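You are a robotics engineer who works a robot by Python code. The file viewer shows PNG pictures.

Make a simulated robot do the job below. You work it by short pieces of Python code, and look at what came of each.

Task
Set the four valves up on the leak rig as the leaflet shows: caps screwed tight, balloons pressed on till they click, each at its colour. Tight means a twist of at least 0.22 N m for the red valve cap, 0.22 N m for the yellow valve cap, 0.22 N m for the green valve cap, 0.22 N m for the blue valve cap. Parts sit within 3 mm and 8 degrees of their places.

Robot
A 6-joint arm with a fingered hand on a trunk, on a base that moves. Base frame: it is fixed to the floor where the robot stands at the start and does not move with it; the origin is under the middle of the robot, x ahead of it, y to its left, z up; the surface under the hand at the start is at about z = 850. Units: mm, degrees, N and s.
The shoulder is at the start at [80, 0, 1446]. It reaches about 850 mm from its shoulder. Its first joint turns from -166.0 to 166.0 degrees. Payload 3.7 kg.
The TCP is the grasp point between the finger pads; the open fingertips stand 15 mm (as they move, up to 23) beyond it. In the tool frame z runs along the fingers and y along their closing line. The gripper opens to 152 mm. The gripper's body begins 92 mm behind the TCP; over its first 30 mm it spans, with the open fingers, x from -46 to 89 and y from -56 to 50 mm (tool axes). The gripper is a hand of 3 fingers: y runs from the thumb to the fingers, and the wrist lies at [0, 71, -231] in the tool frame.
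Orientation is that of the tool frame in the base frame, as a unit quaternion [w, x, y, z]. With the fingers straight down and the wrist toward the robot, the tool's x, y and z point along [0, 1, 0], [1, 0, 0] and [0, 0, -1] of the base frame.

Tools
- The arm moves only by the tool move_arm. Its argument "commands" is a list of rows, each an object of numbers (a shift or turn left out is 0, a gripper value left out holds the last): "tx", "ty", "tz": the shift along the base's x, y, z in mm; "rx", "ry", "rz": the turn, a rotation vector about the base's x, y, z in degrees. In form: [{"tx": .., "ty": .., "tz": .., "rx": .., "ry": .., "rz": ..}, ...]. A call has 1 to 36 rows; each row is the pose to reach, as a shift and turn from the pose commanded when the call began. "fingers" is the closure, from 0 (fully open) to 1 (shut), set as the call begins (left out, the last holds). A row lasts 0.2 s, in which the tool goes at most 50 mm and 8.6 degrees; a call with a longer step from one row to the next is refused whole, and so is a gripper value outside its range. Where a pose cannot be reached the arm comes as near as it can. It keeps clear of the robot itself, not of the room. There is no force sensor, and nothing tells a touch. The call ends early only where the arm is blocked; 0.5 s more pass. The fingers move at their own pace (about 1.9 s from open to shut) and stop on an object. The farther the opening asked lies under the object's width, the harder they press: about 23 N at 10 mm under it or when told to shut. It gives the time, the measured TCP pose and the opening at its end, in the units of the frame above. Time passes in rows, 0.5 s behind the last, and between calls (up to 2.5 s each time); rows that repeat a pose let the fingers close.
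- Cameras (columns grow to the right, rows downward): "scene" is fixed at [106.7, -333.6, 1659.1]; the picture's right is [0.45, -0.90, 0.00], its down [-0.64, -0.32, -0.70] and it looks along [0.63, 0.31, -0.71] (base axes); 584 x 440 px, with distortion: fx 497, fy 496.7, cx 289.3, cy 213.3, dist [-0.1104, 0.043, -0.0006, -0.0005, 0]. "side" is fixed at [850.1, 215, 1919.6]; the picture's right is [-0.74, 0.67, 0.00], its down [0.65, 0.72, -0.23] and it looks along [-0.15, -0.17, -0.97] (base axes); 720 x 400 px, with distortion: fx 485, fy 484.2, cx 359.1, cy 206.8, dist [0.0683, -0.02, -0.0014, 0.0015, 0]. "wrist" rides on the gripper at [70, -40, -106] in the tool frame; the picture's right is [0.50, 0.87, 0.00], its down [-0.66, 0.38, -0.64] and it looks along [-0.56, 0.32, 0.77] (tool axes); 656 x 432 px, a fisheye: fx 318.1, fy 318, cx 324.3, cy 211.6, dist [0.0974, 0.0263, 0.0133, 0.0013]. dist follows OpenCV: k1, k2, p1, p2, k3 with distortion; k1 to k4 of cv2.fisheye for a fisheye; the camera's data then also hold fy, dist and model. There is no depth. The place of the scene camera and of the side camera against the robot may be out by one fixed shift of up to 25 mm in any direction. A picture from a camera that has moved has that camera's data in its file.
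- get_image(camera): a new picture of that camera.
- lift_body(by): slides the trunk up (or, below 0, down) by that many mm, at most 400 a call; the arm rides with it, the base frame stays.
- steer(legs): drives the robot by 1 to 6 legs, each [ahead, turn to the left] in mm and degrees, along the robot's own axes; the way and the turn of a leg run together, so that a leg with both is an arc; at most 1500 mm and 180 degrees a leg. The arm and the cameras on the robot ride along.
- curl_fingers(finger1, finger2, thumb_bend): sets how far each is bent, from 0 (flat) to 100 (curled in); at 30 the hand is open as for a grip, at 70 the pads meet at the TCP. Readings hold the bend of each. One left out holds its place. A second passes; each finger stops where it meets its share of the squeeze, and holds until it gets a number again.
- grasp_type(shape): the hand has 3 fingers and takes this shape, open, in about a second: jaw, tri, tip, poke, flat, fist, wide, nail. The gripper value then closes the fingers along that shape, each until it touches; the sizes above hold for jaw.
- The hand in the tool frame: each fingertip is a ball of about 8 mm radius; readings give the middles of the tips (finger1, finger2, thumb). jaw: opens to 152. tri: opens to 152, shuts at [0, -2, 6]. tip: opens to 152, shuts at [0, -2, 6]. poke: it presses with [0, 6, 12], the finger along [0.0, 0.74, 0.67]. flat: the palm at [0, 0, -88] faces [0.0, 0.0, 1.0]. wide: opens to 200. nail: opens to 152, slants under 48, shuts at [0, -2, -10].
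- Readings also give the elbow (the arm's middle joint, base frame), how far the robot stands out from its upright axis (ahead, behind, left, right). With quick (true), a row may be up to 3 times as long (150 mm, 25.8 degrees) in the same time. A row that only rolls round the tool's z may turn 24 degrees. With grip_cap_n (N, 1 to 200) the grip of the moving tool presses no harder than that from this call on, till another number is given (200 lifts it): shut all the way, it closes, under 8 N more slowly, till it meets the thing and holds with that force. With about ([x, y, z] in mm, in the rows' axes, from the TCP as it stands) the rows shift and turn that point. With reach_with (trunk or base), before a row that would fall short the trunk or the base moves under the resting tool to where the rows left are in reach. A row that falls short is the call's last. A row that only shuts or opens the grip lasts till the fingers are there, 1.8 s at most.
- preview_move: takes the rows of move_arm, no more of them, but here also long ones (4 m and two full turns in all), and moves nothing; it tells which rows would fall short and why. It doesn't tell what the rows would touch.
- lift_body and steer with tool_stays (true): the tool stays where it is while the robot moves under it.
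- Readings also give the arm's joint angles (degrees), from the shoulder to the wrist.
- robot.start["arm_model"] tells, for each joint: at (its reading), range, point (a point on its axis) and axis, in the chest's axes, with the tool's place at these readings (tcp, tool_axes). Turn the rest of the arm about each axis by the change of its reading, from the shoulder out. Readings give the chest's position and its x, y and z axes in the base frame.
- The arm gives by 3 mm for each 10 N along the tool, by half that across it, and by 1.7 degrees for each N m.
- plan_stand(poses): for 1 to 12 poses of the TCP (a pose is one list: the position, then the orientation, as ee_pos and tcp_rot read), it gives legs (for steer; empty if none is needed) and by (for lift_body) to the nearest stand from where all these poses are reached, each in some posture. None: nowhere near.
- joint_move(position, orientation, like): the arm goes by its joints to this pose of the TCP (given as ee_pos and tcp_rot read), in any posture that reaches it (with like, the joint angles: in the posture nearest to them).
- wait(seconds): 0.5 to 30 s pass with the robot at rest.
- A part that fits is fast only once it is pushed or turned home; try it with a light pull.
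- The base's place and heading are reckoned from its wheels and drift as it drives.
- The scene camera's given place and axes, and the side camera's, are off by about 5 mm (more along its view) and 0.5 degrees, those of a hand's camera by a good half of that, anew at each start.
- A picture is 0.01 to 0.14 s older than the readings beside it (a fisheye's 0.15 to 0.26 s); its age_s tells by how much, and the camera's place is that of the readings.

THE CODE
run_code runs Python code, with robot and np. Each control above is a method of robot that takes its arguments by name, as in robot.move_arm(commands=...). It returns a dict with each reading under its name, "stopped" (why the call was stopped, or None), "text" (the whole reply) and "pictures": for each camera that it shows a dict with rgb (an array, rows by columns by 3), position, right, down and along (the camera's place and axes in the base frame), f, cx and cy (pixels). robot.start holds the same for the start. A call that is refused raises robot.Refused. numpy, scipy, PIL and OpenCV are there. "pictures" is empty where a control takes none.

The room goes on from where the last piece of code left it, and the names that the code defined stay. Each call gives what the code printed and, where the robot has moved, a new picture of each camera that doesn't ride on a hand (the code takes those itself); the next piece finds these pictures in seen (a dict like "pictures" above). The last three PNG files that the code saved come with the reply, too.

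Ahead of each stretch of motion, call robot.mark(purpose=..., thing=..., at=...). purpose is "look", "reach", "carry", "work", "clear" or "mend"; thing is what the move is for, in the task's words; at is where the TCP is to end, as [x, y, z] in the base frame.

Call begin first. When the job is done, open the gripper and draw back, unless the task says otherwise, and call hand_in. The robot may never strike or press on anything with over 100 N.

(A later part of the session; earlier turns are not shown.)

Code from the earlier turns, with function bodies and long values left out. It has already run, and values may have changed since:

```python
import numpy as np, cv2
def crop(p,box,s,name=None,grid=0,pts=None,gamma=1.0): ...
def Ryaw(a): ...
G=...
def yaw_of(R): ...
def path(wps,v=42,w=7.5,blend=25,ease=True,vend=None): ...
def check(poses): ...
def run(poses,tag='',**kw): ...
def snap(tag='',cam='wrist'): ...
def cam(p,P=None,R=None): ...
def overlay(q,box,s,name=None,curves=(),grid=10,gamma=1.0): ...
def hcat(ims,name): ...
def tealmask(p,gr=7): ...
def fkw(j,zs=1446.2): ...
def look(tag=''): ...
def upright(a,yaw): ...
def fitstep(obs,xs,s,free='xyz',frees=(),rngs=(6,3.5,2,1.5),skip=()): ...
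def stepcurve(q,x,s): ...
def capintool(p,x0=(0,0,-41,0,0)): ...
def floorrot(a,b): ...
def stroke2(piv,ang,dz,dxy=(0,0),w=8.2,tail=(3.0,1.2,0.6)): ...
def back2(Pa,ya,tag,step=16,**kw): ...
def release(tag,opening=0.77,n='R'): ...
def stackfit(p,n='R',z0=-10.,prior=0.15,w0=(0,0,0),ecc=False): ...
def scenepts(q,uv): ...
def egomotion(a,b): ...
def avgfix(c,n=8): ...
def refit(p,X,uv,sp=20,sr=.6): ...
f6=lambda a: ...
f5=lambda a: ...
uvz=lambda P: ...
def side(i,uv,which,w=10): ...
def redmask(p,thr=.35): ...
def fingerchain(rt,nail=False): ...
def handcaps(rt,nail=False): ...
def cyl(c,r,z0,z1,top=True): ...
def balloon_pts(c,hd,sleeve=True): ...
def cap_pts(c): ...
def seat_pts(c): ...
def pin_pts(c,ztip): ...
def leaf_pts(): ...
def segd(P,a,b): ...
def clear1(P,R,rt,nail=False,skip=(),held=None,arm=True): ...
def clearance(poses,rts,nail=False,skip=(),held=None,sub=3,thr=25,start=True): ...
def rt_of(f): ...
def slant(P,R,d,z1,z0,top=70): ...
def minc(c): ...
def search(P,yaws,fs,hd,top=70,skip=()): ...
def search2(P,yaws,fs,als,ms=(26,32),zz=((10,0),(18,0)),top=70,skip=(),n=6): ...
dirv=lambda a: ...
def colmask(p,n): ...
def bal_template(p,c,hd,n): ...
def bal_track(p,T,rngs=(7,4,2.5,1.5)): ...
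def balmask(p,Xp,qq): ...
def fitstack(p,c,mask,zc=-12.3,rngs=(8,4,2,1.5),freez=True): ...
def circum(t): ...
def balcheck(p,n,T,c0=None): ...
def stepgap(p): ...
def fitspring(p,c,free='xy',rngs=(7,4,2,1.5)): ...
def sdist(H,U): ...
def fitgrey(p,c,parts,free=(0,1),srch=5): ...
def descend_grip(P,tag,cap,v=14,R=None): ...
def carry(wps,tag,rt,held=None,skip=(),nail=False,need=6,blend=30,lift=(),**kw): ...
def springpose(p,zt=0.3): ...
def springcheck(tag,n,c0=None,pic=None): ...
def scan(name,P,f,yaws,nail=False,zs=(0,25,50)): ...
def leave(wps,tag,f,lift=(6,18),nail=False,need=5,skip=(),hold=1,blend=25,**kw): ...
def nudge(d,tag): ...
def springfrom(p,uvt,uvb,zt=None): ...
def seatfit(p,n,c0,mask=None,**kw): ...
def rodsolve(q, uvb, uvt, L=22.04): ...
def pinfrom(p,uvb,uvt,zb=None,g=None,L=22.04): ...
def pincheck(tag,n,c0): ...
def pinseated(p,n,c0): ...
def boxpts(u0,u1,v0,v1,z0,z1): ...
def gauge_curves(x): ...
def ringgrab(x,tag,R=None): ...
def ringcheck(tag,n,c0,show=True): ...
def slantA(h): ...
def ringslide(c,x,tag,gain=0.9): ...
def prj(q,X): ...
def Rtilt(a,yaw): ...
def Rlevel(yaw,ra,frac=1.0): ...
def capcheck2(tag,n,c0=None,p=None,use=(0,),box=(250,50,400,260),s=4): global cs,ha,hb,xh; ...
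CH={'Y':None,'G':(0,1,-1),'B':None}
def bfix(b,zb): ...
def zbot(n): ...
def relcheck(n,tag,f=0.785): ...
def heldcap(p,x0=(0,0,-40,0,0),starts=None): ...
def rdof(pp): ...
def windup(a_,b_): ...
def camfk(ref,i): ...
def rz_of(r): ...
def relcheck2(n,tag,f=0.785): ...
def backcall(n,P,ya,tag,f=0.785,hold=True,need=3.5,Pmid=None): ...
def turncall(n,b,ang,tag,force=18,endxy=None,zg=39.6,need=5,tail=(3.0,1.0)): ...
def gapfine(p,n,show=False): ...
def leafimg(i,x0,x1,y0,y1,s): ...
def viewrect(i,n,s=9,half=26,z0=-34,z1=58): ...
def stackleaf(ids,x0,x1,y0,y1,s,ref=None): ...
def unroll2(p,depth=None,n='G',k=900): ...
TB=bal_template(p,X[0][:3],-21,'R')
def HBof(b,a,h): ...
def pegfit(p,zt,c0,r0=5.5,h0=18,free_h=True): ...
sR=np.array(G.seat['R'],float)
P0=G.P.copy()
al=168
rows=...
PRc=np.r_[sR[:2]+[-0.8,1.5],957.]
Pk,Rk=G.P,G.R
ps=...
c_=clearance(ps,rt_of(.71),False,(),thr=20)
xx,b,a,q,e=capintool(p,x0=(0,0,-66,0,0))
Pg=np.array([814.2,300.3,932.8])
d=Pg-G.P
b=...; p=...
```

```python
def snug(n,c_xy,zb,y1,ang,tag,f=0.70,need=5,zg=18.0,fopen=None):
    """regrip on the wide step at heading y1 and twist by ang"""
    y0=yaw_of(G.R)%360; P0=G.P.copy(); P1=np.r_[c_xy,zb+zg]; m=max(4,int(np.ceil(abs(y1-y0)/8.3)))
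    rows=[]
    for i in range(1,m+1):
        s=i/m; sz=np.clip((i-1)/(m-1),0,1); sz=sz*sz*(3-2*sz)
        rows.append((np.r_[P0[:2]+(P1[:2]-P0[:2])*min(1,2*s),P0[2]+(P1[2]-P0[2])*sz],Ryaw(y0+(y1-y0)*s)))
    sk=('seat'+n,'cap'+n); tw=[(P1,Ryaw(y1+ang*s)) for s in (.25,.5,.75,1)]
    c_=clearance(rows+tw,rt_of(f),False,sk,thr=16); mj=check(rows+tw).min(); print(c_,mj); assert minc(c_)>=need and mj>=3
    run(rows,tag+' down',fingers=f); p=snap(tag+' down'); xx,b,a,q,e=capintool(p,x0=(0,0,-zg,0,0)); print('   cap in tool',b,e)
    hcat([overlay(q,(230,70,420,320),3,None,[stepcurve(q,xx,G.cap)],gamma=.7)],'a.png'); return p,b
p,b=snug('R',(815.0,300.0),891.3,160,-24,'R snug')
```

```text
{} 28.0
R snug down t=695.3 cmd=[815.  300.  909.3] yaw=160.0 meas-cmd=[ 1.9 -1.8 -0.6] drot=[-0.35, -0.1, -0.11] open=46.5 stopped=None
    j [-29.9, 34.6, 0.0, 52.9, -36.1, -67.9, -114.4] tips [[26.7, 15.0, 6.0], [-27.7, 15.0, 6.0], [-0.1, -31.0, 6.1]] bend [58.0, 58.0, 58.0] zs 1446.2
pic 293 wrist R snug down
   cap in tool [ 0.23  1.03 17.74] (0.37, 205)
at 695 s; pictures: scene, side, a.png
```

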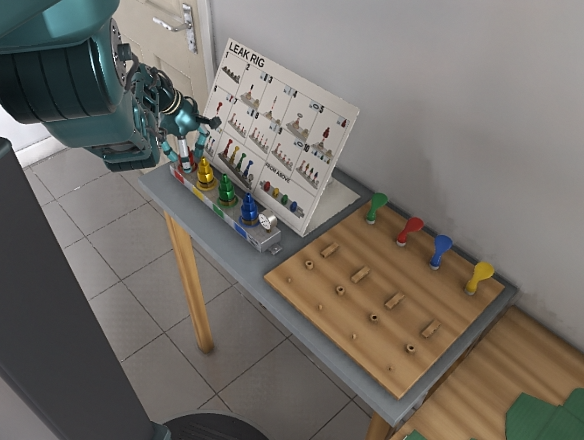

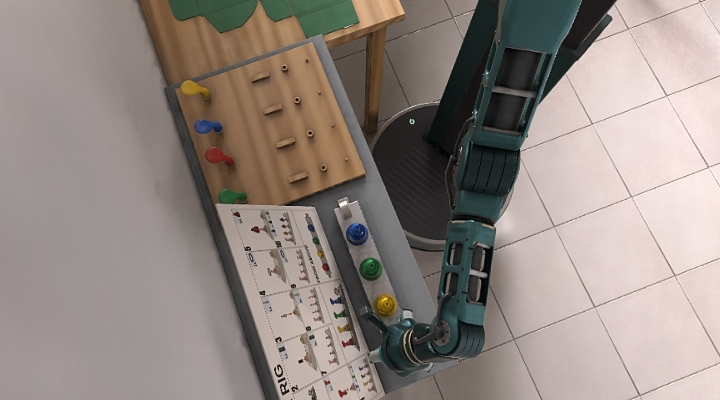

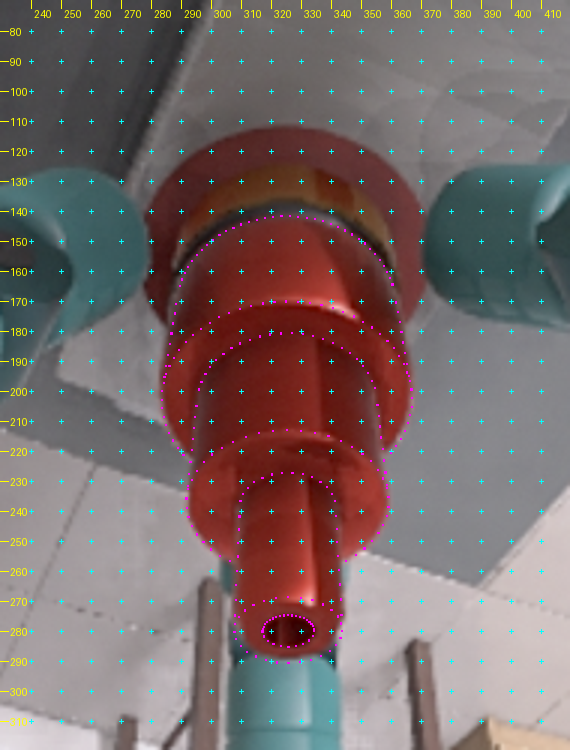

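```python
def snugtwist(n,b,ang,tag,f=0.70):
    P0,R_=G.P.copy(),G.R.copy(); piv=P0+R_@b
    rows=[(P0,R_),(P0,R_)]+stroke2(piv,ang,0,(0,0),w=6,tail=(2.5,1.2,.6))
    run(rows,tag,fingers=1.0,grip_cap_n=200); print('   lag at end',rz_of(G.last))
    p0=look(tag+' held'); r0=G.last
    run([(G.P.copy(),G.R.copy())],tag+' release',fingers=f); p1=snap(tag+' released'); eg=egomotion(p0['id'],p1['id']); z0,z1=rz_of(r0),rz_of(G.last)
    print('   AT REST: cam',eg[0][3:],'lag held',z0,'released',z1,'| twist by cam %.2f Nm, by fk %.2f Nm'%(-eg[0][5]/1.7,(z0[1]-z1[1])/1.7))
    hcat([crop(p0,(230,70,420,320),3,gamma=.7),crop(p1,(230,70,420,320),3,gamma=.7)],'a.png'); return p1
p=snugtwist('R',b,-22,'R snug')
```

```text
R snug t=698.3 cmd=[814.9 299.6 909.3] yaw=138.0 meas-cmd=[ 2.5 -2.2 -0.5] drot=[0.1, 0.05, 1.03] open=31.1 stopped=None
    j [-30.7, 41.3, 0.0, 40.1, -40.4, -76.6, -92.6] tips [[17.9, 9.1, 5.4], [-21.3, 12.5, 6.4], [-0.2, -22.1, 5.0]] bend [64.0, 62.0, 62.0] zs 1446.3
   lag at end (np.float64(1.03), np.float64(1.04))
   rest rd-cmd [ 0.23 -2.22 -2.  ] [0.06 0.15 0.67] fk-cmd [ 1.46 -2.59 -2.05] open 31.1 [[17.1, 10.8, 4.8], [-21.3, 12.5, 6.4], [-0.2, -22.1, 5.0]]
pic 294 wrist R snug held
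R snug release t=700.3 cmd=[814.9 299.6 909.3] yaw=138.0 meas-cmd=[ 2.2 -2.4 -0.1] drot=[-0.09, 0.21, 0.01] open=44.7 stopped=None
    j [-30.8, 41.6, 0.0, 39.6, -40.4, -77.2, -91.7] tips [[27.1, 15.9, 6.0], [-26.4, 15.2, 5.6], [0.3, -30.6, 5.7]] bend [58.0, 58.0, 59.0] zs 1445.9
pic 295 wrist R snug released
   AT REST: cam [ 0.01 -0.04 -0.9 ] lag held (np.float64(0.67), np.float64(0.74)) released (np.float64(0.01), np.float64(0.06)) | twist by cam 0.53 Nm, by fk 0.40 Nm
at 700 s; pictures: scene, side, a.png
```

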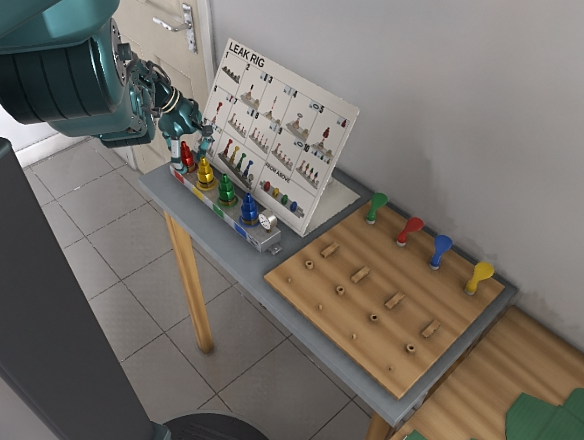

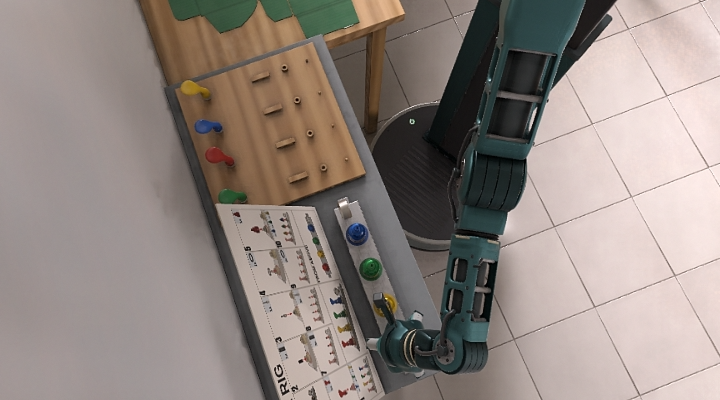

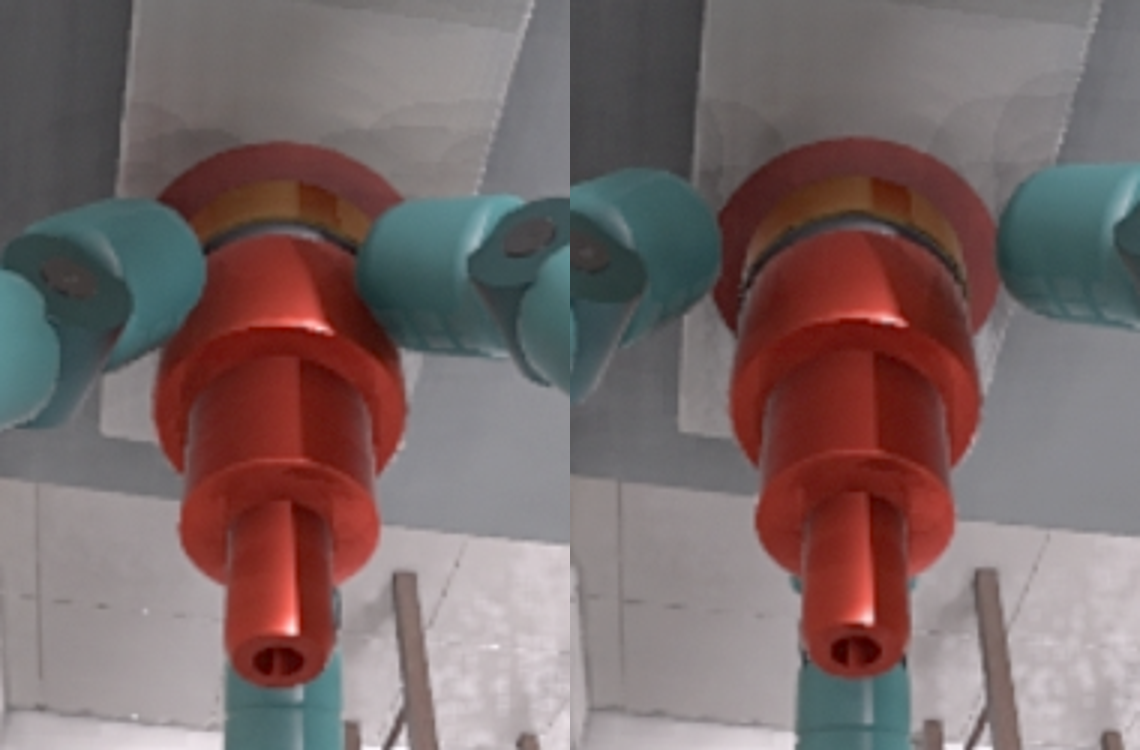

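```python
G.obs['capR']=cap_pts(np.array([814.9,300.3,890.2]))
cR=G.balR_rd-np.array([1.3,-1.8,0.3]); cR[2]=858.2; print(cR); G.obs['balR']=balloon_pts(cR,G.balR_hd)
Pg=cR+[0,0,21.7]; P0=G.P.copy(); off=30*dirv(170)
pre=[(P0+[0,0,8],G.R),(P0+[0,0,26],G.R),(P0+[0,0,52],Ryaw(137))]
wps=[(P0+[-12,-10,84],Ryaw(135)),(np.array([760,110,1005.]),Ryaw(128)),(np.array([755,-110,990.]),Ryaw(116)),(Pg+off+[-12,4,72],Ryaw(107)),(Pg+off+[0,0,40],Ryaw(106)),(Pg+off+[0,0,14],Ryaw(106))]
Pk,Rk=G.P,G.R; G.P,G.R=pre[-1]; ps=pre+path(wps,blend=16); G.P,G.R=Pk,Rk
c_=clearance(ps[1:],rt_of(.70),False,(),thr=20,start=False); print(len(ps),c_,check(ps)); assert minc(c_)>5 and check(ps).min()>=3
robot.mark(purpose='reach',thing='red balloon',at=Pg.tolist())
run(ps,'to balR3')
p=look('beside balR3'); q=cam(p); c0=G.balR_rd-(np.array(G.last['ee_pos'])-G.P); c0[2]=859-(G.last['ee_pos'][2]-G.P[2])
X,_,e2=fitstep([(q,tealmask(p))],[np.r_[c0,0,0]],G.bs,free='xy',skip=(4,)); print(c0,X,e2)
hcat([overlay(q,(200,90,400,330),4,None,[stepcurve(q,X[0],G.bs),balloon_pts(X[0][:3],G.balR_hd,False)],gamma=.7)],'a.png')
```

```text
[ 831.08 -234.7   858.2 ]
20 {'capR': (8.8, 'f23', 0), 'balR': (10.4, 'th3', 16), 'balB': (16.3, 'th2', 17)} [35. 32. 26. 21. 16. 13. 12. 11. 11. 13. 15. 17. 20. 22. 26. 30. 35. 42. 47. 49.]
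to balR3 t=704.7 cmd=[ 801.5 -229.5  893.9] yaw=106.0 meas-cmd=[-0.2 -1.9  1.5] drot=[0.1, 0.13, -0.13] open=43.9 stopped=None
    j [32.8, 29.1, 0.0, 59.8, -32.5, -64.2, -123.2] tips [[27.1, 15.9, 6.0], [-26.4, 15.2, 5.6], [0.3, -30.6, 5.7]] bend [58.0, 58.0, 59.0] zs 1445.9
   rest rd-cmd [-0.14 -1.51  1.8 ] [ 0.    0.   -0.13] fk-cmd [ 1.02 -1.52  0.8 ] open 43.9 [[27.1, 15.9, 6.0], [-26.4, 15.2, 5.6], [0.3, -30.6, 5.7]]
pic 296 wrist beside balR3
[ 832.51 -235.    857.2 ] [[ 831.58 -235.36  857.2     0.      0.  ]] (0.21, 57)
at 705 s; pictures: scene, side, a.png
```

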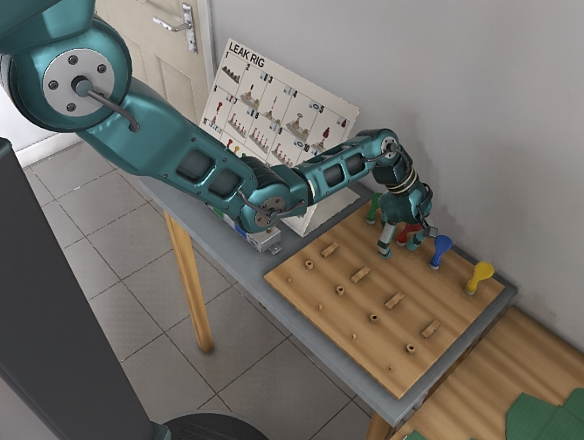

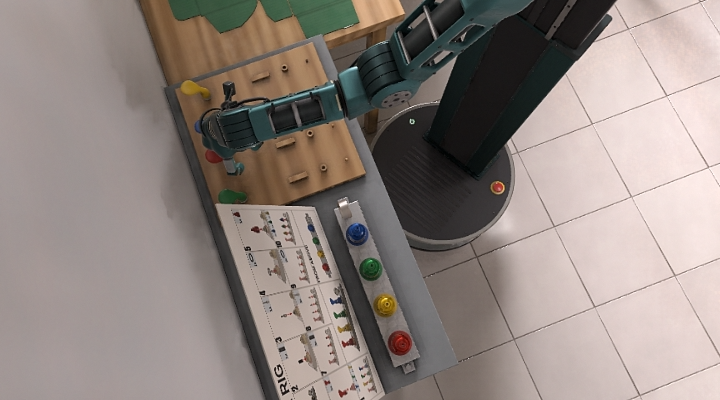

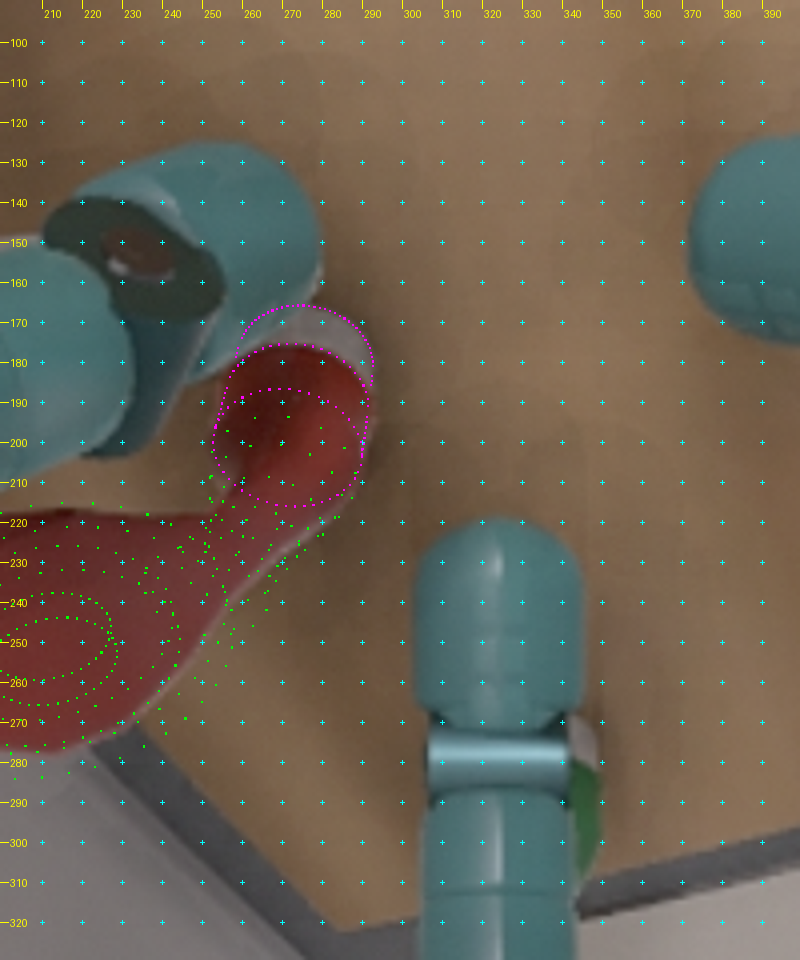

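```python
def balin(Pg,n,hd,tag,f=0.71,need=4,autogrip=True):
    global TB
    P0=G.P.copy(); d=np.array(Pg)-P0
    rows=[(P0+d*[.04,.04,.2],G.R),(P0+d*[.2,.2,.5],G.R),(P0+d*[.5,.5,.78],G.R),(P0+d*[.8,.8,.95],G.R),(P0+d*[.95,.95,1],G.R),(np.array(Pg,float),G.R)]
    c_=clearance(rows,rt_of(f),False,(),thr=16); print(c_,check(rows).min()); assert minc(c_)>=need
    run(rows,tag,fingers=f); p=look(tag); q=cam(p); zt=859-(G.last['ee_pos'][2]-G.P[2])
    X,_,e2=fitstep([(q,tealmask(p))],[np.r_[G.P[:2],zt,0,0]],G.bs,free='xy',skip=(4,)); c=X[0][:3]; bt=(c-G.P)@G.R; print(c,e2,'base in tool',bt)
    TB=bal_template(p,c,hd,n); print('template',len(TB['X']))
    im=overlay(q,(200,110,380,320),4,None,[stepcurve(q,X[0],G.bs),TB['X']+c],gamma=.7)
    if autogrip and np.hypot(*bt[:2])<1.6 and 20<bt[2]<23.8:
        run([(G.P.copy(),G.R)],tag+' grip',fingers=1.0,grip_cap_n=7); p2=look(tag+' grip'); r_=bal_track(p2,TB)
        hcat([im,overlay(r_[3],(200,110,380,320),4,None,[r_[4]],gamma=.7)],'a.png'); return p2,c,r_
    hcat([im],'a.png'); return p,c,None
G.obs['balR']=balloon_pts(np.array([830.5,-235.1,858.2]),G.balR_hd)
p,c,r_=balin((830.5,-235.1,880.0),'R',G.balR_hd,'at balR3')
```

```text
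{'balG': (4.1, 'f21', 5), 'balR': (4.8, 'th2', 3), 'balB': (7.6, 'th1', 3)} 40.0
at balR3 t=706.8 cmd=[ 830.5 -235.1  880. ] yaw=106.0 meas-cmd=[ 1.2 -2.5 -0.8] drot=[0.11, 0.02, -0.13] open=43.2 stopped=None
    j [31.7, 38.3, 0.0, 39.4, -36.6, -55.5, -114.8] tips [[25.7, 15.5, 5.7], [-26.4, 15.2, 5.6], [0.3, -30.6, 5.7]] bend [58.0, 58.0, 59.0] zs 1446.5
   rest rd-cmd [ 1.1 -2.5 -0.8] [ 0.11  0.02 -0.13] fk-cmd [ 3.   -1.03  0.34] open 43.2 [[25.7, 15.5, 5.7], [-26.4, 15.2, 5.6], [0.3, -30.6, 5.7]]
pic 297 wrist at balR3
[ 832.58 -233.28  859.8 ] (0.42, 49) base in tool [-2.5   1.18 20.2 ]
template 165
at 707 s; pictures: scene, side, a.png
```

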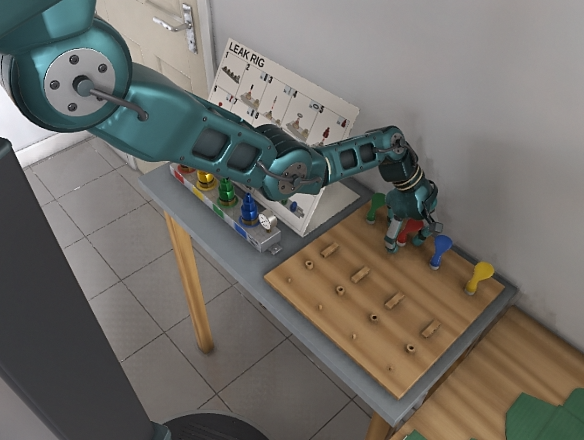

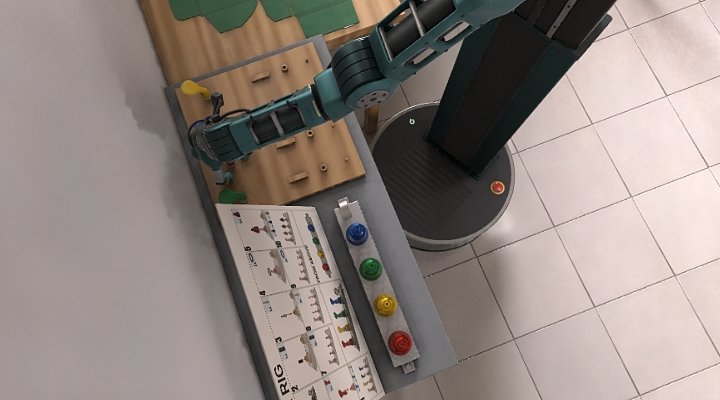

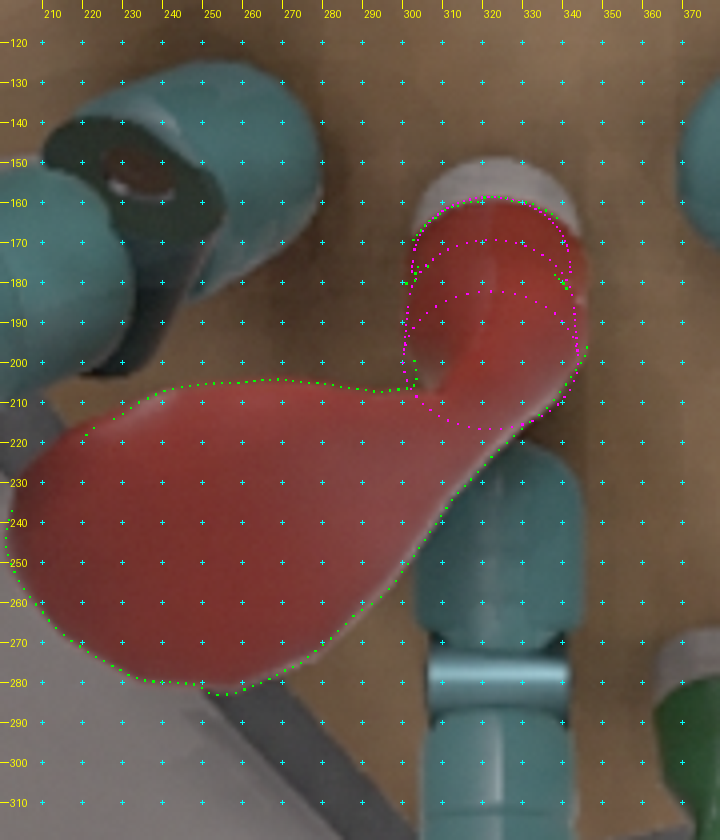

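```python
def fkoff(): 
    r=G.last; return fkw(r['joint angles'],r['chest position'][2])[0]-G.P
def balfit(p,zt,c0):
    q=cam(p); best=None; u=(q['position']-np.r_[c0[:2],zt])[:2]; u/=np.linalg.norm(u)
    for s in (-3,-1.5,0,1.5,3):
        X,_,e=fitstep([(q,tealmask(p))],[np.r_[np.array(c0[:2])+u*s,zt,0,0]],G.bs,free='xy',skip=(4,),rngs=(4,2.5,1.5,1.5)); sc_=e[1]/(e[0]+.25)
        if best is None or sc_>best[0]: best=(sc_,X[0],e)
    return best[1],best[2]
def balset(p,n,hd,tag,autogrip=True,zt=None):
    global TB
    q=cam(p); zt=858.3-fkoff()[2] if zt is None else zt; X,e2=balfit(p,zt,G.P); c=X[:3]; bt=(c-G.P)@G.R; print(c,e2,'base in tool',bt)
    TB=bal_template(p,c,hd,n); print('template',len(TB['X']))
    im=overlay(q,(200,110,380,320),4,None,[stepcurve(q,X,G.bs),TB['X']+c],gamma=.7)
    if autogrip and np.hypot(*bt[:2])<1.8 and 20<bt[2]<23.8:
        run([(G.P.copy(),G.R)],tag+' grip',fingers=1.0,grip_cap_n=7); p2=look(tag+' grip'); r_=bal_track(p2,TB)
        hcat([im,overlay(r_[3],(200,110,380,320),4,None,[r_[4]],gamma=.7)],'a.png'); return p2,c,r_
    hcat([im],'a.png'); return p,c,None
p,c,r_=balset(p,'R',G.balR_hd,'at balR3',autogrip=False)
```

```text
[ 829.29 -235.89  857.96] (0.25, 67) base in tool [ 1.39 -0.43 22.04]
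template 213
at 707 s; pictures: a.png
```

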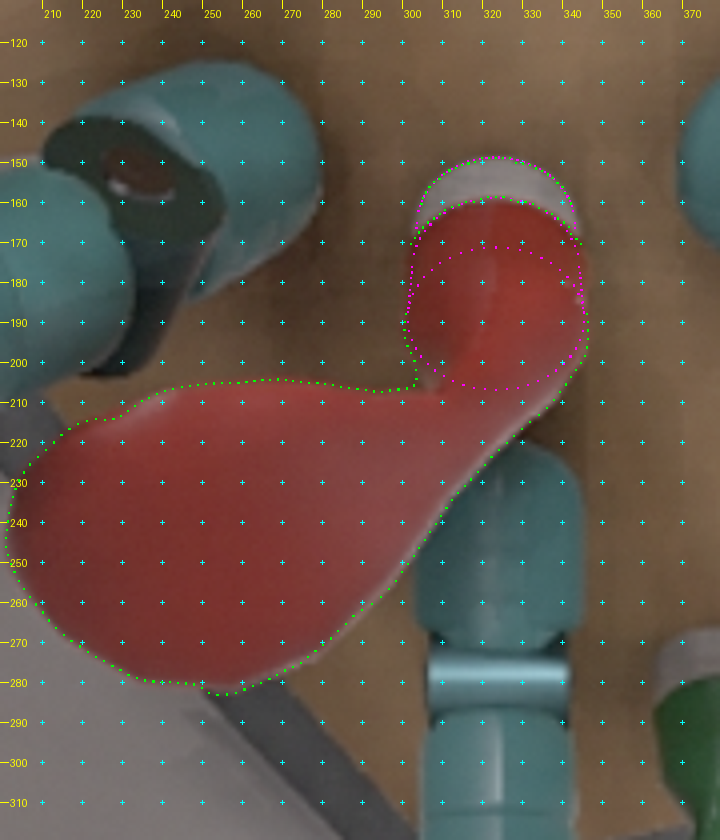

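```python
run([(G.P.copy(),G.R)],'balR3 grip',fingers=1.0,grip_cap_n=7); p=look('balR3 grip'); r_=bal_track(p,TB); b,a,h,qq,Xp=r_; print(b,np.degrees(a[:2]),np.degrees(np.arctan2(*(G.R@h)[1::-1])))
hcat([overlay(r_[3],(200,110,380,320),4,None,[r_[4]],gamma=.7)],'a.png')
def balplan(n,b,a,h,via,ylift=None,hover=14):
    y=yaw_of(G.R)%360+(-21-np.degrees(np.arctan2(*(G.R@h)[1::-1]))); Rn=upright(a,y); s=np.array(G.seat[n],float)
    Ph=s+[-0.3,1.5,47.0+hover]-Rn@b; P0=G.P.copy(); HB=HBof(b,a,h)
    pre=[(P0+[0,0,z],G.R) for z in (5,14,28)]; Pk=G.P; G.P=pre[-1][0]
    ps=pre+path(via(P0,Ph,y)+[(Ph+[0,0,16],Rn),(Ph,Rn)],blend=18); G.P=Pk
    c_=clearance(ps,17,False,(),HB,thr=22); print('place yaw',round(y,1),len(ps),c_,check(ps)); return ps,c_,y
G.obs.pop('balR',None)
ps,c_,yR=balplan('R',b,a,h,lambda P0,Ph,y:[(P0+[-8,3,80],Ryaw(108)),(np.array([765,-110,1000.]),Ryaw(118)),(np.array([765,120,1018.]),Ryaw(128)),(Ph+[-14,-24,30],Ryaw(y))])
```

```text
balR3 grip t=708.8 cmd=[ 830.5 -235.1  880. ] yaw=106.0 meas-cmd=[ 1.  -2.9 -1. ] drot=[0.11, 0.02, -0.13] open=13.6 stopped=None
    j [31.7, 38.3, 0.0, 39.4, -36.6, -55.5, -114.9] tips [[12.7, 8.3, 4.9], [-13.2, 8.3, 6.0], [-0.5, -14.8, 6.0]] bend [66.0, 66.0, 67.0] zs 1446.4
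   rest rd-cmd [ 1.  -3.  -0.9] [ 0.11  0.02 -0.13] fk-cmd [ 2.03 -1.61 -0.17] open 12.7 [[12.7, 8.3, 4.9], [-13.2, 8.3, 6.0], [-0.1, -14.8, 7.1]]
pic 298 wrist balR3 grip
 balloon in hand: shift [0.7  1.2  0.28] turn [-1.8 -0.1  1.2] fit 0.2 179
[ 0.47  0.07 21.75] [ 0.34 -1.77] -40.726056734717424
place yaw 125.7 20 {'balG': (10.8, 'f21', 0), 'capR': (11.9, 'held', 19), 'balB': (15.4, 'th1', 0)} [42. 45. 50. 47. 39. 34. 29. 24. 21. 18. 15. 13. 11.  9.  8.  8.  8. 10. 15. 18.]
at 709 s; pictures: scene, side, a.png
```

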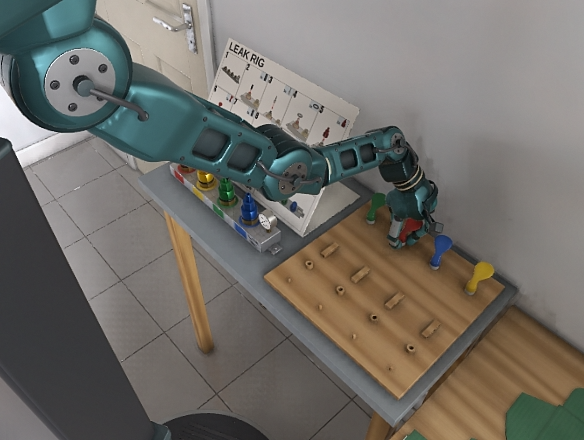

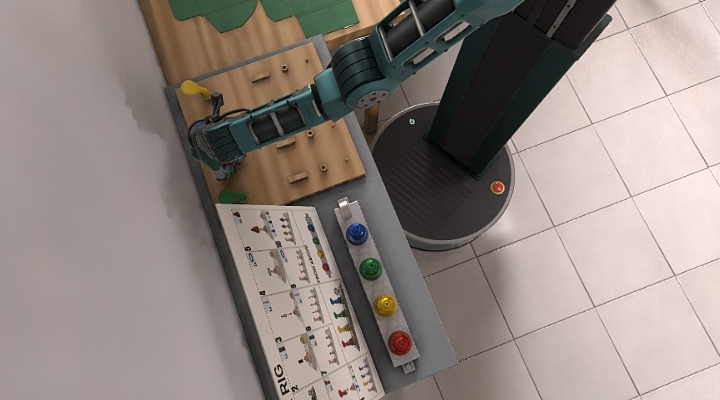

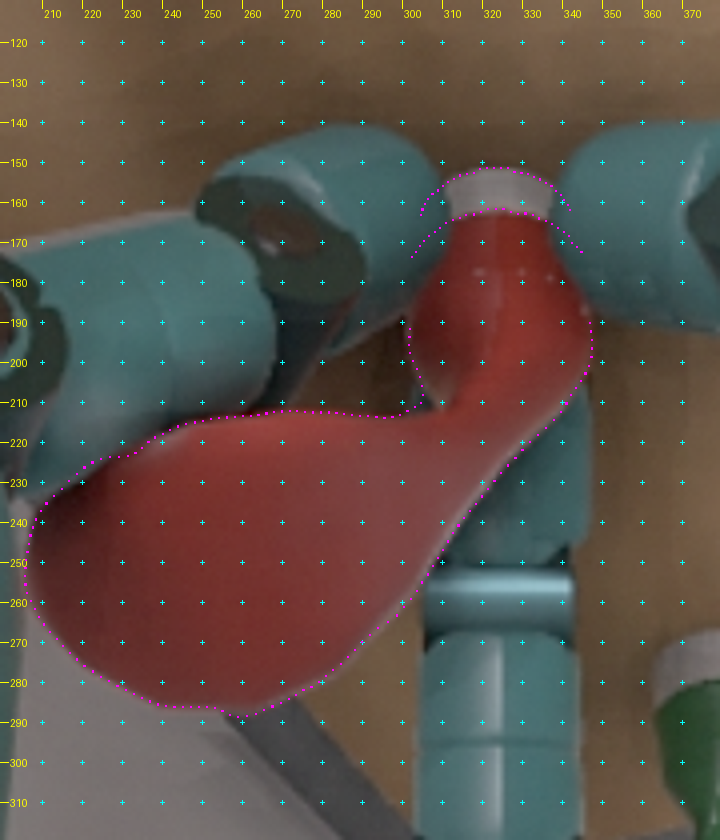

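```python
import inspect
robot.mark(purpose='carry',thing='red balloon',at=[float(v) for v in np.round(ps[-1][0],1)])
run(ps,'carry red balloon back',grip_cap_n=23)
p=look('red balloon hover 2')
b,a,c=balcheck(p,'R',TB)
print(G.P, fkoff())
```

```text
carry red balloon back t=713.8 cmd=[815.3 301.4 985.7] yaw=125.7 meas-cmd=[-0.4 -0.3 -0.6] drot=[0.11, 0.17, 0.02] open=13.2 stopped=None
    j [-30.5, 42.4, 0.0, 55.2, -38.4, -97.1, -92.8] tips [[11.8, 7.0, 5.8], [-13.2, 8.3, 6.0], [-0.2, -13.8, 5.9]] bend [67.0, 67.0, 67.0] zs 1446.5
   rest rd-cmd [ 0.29 -0.1  -1.14] [0.01 0.13 0.17] fk-cmd [ 0.51 -0.82 -0.91] open 13.1 [[11.8, 7.0, 5.8], [-13.2, 8.3, 6.0], [-0.2, -13.8, 5.9]]
pic 299 wrist red balloon hover 2
 balloon in hand: shift [1.13 1.91 0.94] turn [-1.4 -0.3  2.1] fit 0.26 166
 seat [816.03 300.85 904.  ] (0.29, 281) collar base - nozzle top [-1.26  1.86 12.09]
 seat [816.04 300.88 903.93] (0.29, 283) collar base - nozzle top [-1.27  1.84 12.15]
 b [-0.2   0.73 21.09] tips centre [-1.07  0.56] tilt [-0.   0.5] head -20.1
[815.31 301.4  985.74] [ 0.51 -0.82 -0.91]
at 714 s; pictures: scene, side, b.png
```

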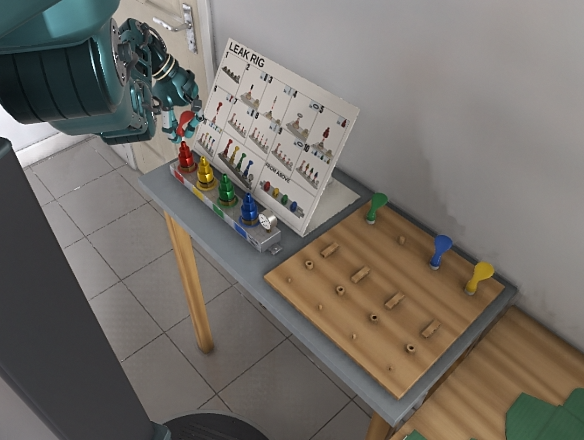

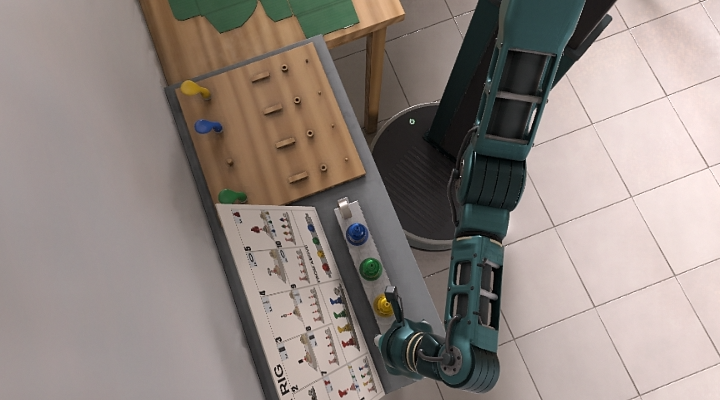

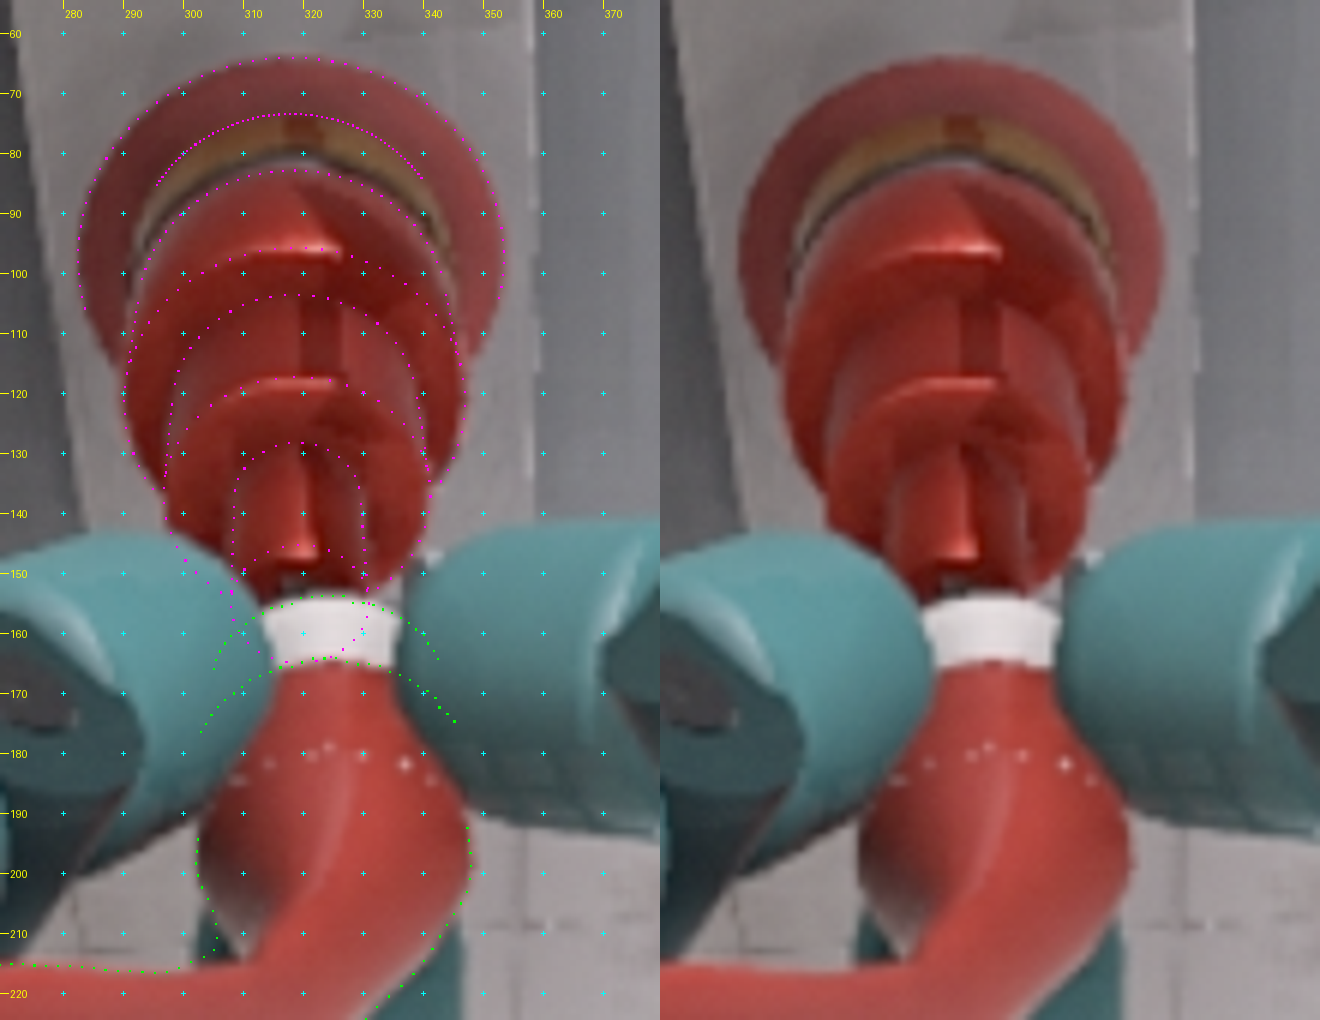

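```python
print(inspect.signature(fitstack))
def balcheck2(p,n,T,c0=None,zc=-13.9,show=True):
    b,a,h,qq,Xp=bal_track(p,T); m=balmask(p,Xp,qq); c0=G.seat[n]+[0,0,1] if c0 is None else c0; B=p['cmdP']+p['cmdR']@b
    for fz in (False,True):
        c,e,C=fitstack(p,c0,m,freez=fz,zc=zc); print(' seat',np.round(c,2),e,'collar base - nozzle top',np.round(B-c-[0,0,60.9+zc],2))
    print(' b',np.round(b,2),'tips centre',np.round(circum(p['rd']['fingertips']),2),'tilt',np.round(np.degrees((p['cmdR']@a)[:2]),1),'head',round(np.degrees(np.arctan2(*(p['cmdR']@h)[1::-1])),1))
    q=cam(p); hcat([overlay(q,(270,55,380,225),6,None,[C,Xp@T['R']@p['cmdR'].T+p['cmdP']],gamma=.7),crop(p,(270,55,380,225),6,gamma=.7)],'b.png')
    return b,a,c
b,a,c=balcheck2(p,'R',TB)
for t in G.log:
    if 'balloon' in t[0] or 'bal' in t[0]:
        r=t[3]; print(t[0],np.round(t[1],1),round(yaw_of(t[2]),1),np.round(np.array(r['ee_pos'])-t[1],1),r['opening'])
```

```text
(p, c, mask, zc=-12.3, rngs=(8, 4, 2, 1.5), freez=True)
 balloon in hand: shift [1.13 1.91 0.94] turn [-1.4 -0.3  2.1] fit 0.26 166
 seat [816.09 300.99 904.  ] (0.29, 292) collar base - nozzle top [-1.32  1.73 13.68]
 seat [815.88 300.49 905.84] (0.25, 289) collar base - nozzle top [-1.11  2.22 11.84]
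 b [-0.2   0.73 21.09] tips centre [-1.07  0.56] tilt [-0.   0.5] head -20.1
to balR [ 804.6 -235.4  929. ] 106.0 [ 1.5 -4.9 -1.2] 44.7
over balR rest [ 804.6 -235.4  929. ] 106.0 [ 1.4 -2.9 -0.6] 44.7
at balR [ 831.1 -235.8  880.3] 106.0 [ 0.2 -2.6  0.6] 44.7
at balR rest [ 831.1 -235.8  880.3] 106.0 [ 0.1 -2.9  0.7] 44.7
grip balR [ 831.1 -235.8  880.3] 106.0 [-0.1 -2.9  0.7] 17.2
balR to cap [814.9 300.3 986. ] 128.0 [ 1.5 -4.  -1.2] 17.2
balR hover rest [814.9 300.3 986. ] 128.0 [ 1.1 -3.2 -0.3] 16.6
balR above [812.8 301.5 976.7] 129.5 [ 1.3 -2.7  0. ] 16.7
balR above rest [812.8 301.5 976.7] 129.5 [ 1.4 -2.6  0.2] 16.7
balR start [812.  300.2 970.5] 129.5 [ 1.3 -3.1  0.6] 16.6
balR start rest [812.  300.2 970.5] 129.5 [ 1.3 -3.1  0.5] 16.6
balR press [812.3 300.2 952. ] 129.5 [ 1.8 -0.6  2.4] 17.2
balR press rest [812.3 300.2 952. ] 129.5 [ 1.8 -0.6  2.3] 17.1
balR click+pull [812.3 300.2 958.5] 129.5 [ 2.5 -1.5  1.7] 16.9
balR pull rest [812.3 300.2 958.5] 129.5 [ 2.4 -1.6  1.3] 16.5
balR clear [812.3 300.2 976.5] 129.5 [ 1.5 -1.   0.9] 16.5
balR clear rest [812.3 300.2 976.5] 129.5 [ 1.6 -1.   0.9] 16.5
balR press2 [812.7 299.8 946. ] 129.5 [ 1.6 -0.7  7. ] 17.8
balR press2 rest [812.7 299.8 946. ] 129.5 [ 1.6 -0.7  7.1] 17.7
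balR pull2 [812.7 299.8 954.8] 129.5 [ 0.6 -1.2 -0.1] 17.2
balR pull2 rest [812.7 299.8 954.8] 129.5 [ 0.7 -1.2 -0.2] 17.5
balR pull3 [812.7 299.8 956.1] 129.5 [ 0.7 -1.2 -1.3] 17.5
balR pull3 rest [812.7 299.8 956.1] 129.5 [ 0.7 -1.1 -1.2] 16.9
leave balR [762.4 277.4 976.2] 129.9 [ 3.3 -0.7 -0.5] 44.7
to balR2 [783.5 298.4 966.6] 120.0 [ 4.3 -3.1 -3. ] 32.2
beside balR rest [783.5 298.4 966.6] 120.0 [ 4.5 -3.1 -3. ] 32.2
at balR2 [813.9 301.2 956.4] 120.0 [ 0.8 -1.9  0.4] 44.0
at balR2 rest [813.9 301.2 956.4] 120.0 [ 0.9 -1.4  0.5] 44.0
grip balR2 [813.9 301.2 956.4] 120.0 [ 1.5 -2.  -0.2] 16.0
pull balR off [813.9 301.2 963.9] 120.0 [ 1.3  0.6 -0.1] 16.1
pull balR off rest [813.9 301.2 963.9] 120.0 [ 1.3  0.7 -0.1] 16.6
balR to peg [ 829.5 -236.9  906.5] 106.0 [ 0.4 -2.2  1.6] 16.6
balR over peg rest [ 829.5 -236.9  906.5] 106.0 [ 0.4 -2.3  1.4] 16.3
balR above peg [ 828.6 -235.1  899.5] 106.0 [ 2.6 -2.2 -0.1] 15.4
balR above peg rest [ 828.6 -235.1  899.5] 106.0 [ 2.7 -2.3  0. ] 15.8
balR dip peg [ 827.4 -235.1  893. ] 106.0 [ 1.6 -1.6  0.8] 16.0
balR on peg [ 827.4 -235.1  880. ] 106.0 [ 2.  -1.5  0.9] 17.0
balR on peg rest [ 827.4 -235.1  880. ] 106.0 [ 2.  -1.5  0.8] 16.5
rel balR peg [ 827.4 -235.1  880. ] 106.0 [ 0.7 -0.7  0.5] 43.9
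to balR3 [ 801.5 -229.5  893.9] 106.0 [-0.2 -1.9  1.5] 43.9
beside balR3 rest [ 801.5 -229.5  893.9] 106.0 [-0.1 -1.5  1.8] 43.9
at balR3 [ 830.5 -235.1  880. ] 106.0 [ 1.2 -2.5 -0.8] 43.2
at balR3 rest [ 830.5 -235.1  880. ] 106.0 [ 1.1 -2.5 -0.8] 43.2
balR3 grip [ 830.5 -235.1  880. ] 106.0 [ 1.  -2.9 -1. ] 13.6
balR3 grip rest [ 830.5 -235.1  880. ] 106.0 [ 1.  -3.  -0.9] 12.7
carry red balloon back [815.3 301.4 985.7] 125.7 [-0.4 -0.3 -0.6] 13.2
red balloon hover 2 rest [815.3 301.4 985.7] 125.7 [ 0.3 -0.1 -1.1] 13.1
at 714 s; pictures: b.png
```

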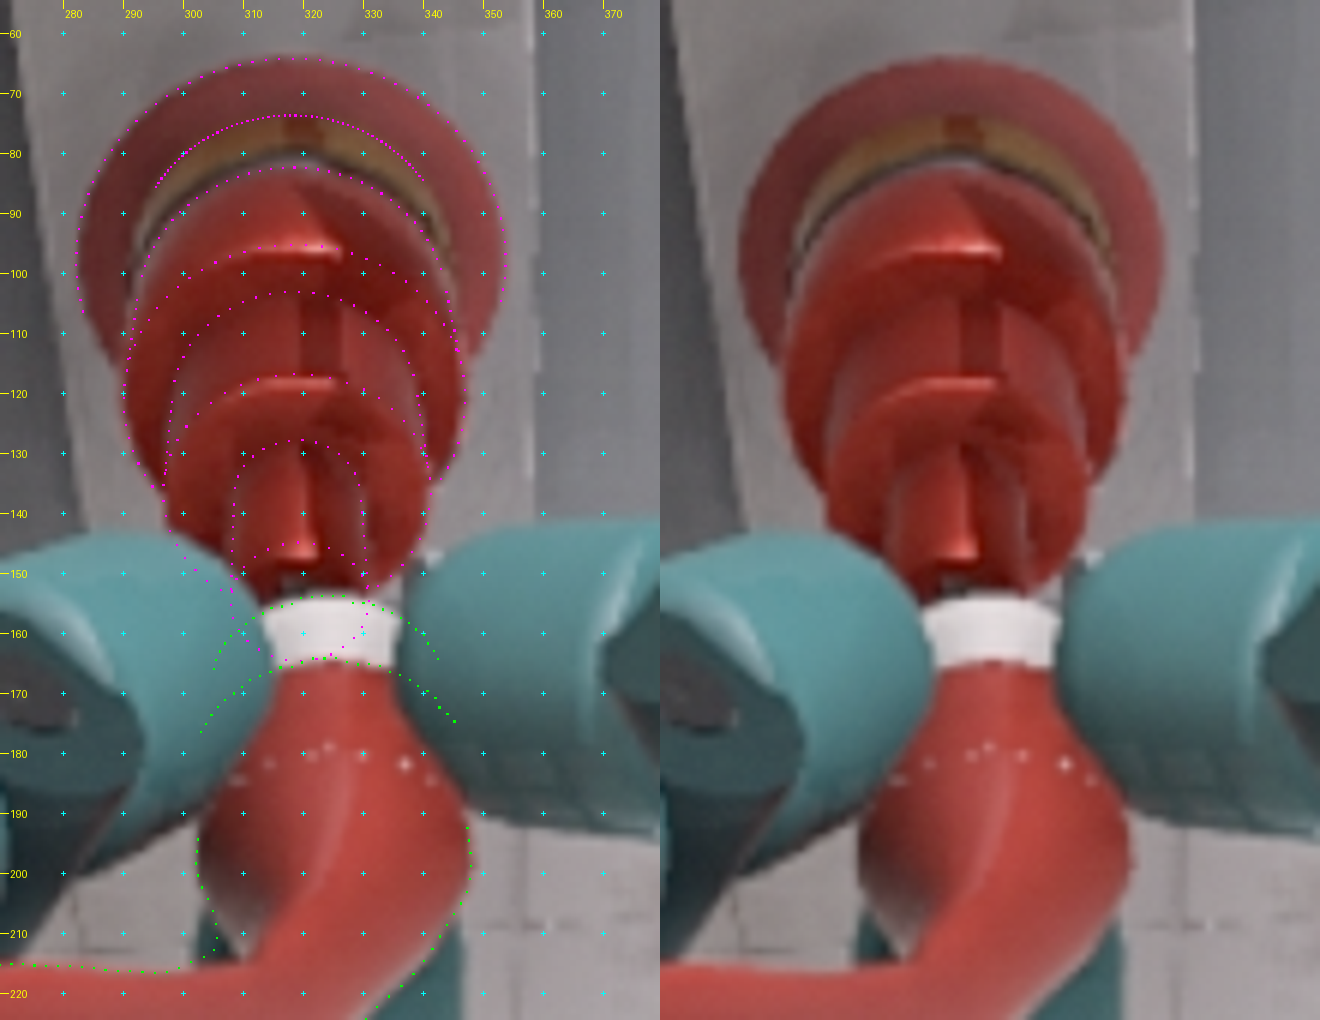

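```python
print(G.bs)
Rn=upright(a,125.0)
cs=np.array([816.0,300.75,905.0])
Pt=cs+[0,0,47+2.8]-Rn@b
print(Pt)
robot.mark(purpose='carry',thing='red balloon',at=[float(v) for v in np.round(Pt,1)])
run([((G.P+Pt)/2+[0.3,-0.5,0],Rn),(Pt,Rn)],'balR above 2')
p=look('balR above 2')
b,a,c=balcheck2(p,'R',TB,c0=cs)
```

```text
[9.3, 9.2, 9.35, 19.0]
[816.51 299.6  975.87]
balR above 2 t=715.1 cmd=[816.5 299.6 975.9] yaw=125.0 meas-cmd=[ 1.2 -1.  -0.1] drot=[-0.12, 0.47, -0.08] open=13.1 stopped=None
    j [-30.3, 43.6, 0.0, 50.6, -38.6, -95.5, -90.4] tips [[11.8, 7.0, 5.8], [-13.2, 8.3, 6.0], [-0.2, -13.8, 5.9]] bend [67.0, 67.0, 67.0] zs 1446.5
   rest rd-cmd [ 1.29 -1.   -0.17] [-0.12  0.47 -0.08] fk-cmd [ 1.69 -0.62  0.19] open 13.1 [[11.8, 7.0, 5.8], [-13.2, 8.3, 6.0], [-0.2, -13.8, 5.9]]
pic 300 wrist balR above 2
 balloon in hand: shift [1.14 1.9  0.97] turn [-1.4 -0.3  1.9] fit 0.26 169
 seat [815.8  300.64 905.  ] (0.26, 260) collar base - nozzle top [0.22 0.11 2.82]
 seat [815.79 300.63 905.03] (0.26, 261) collar base - nozzle top [0.23 0.11 2.79]
 b [-0.22  0.72 21.07] tips centre [-1.07  0.56] tilt [0. 0.] head -21.0
at 716 s; pictures: scene, side, b.png
```

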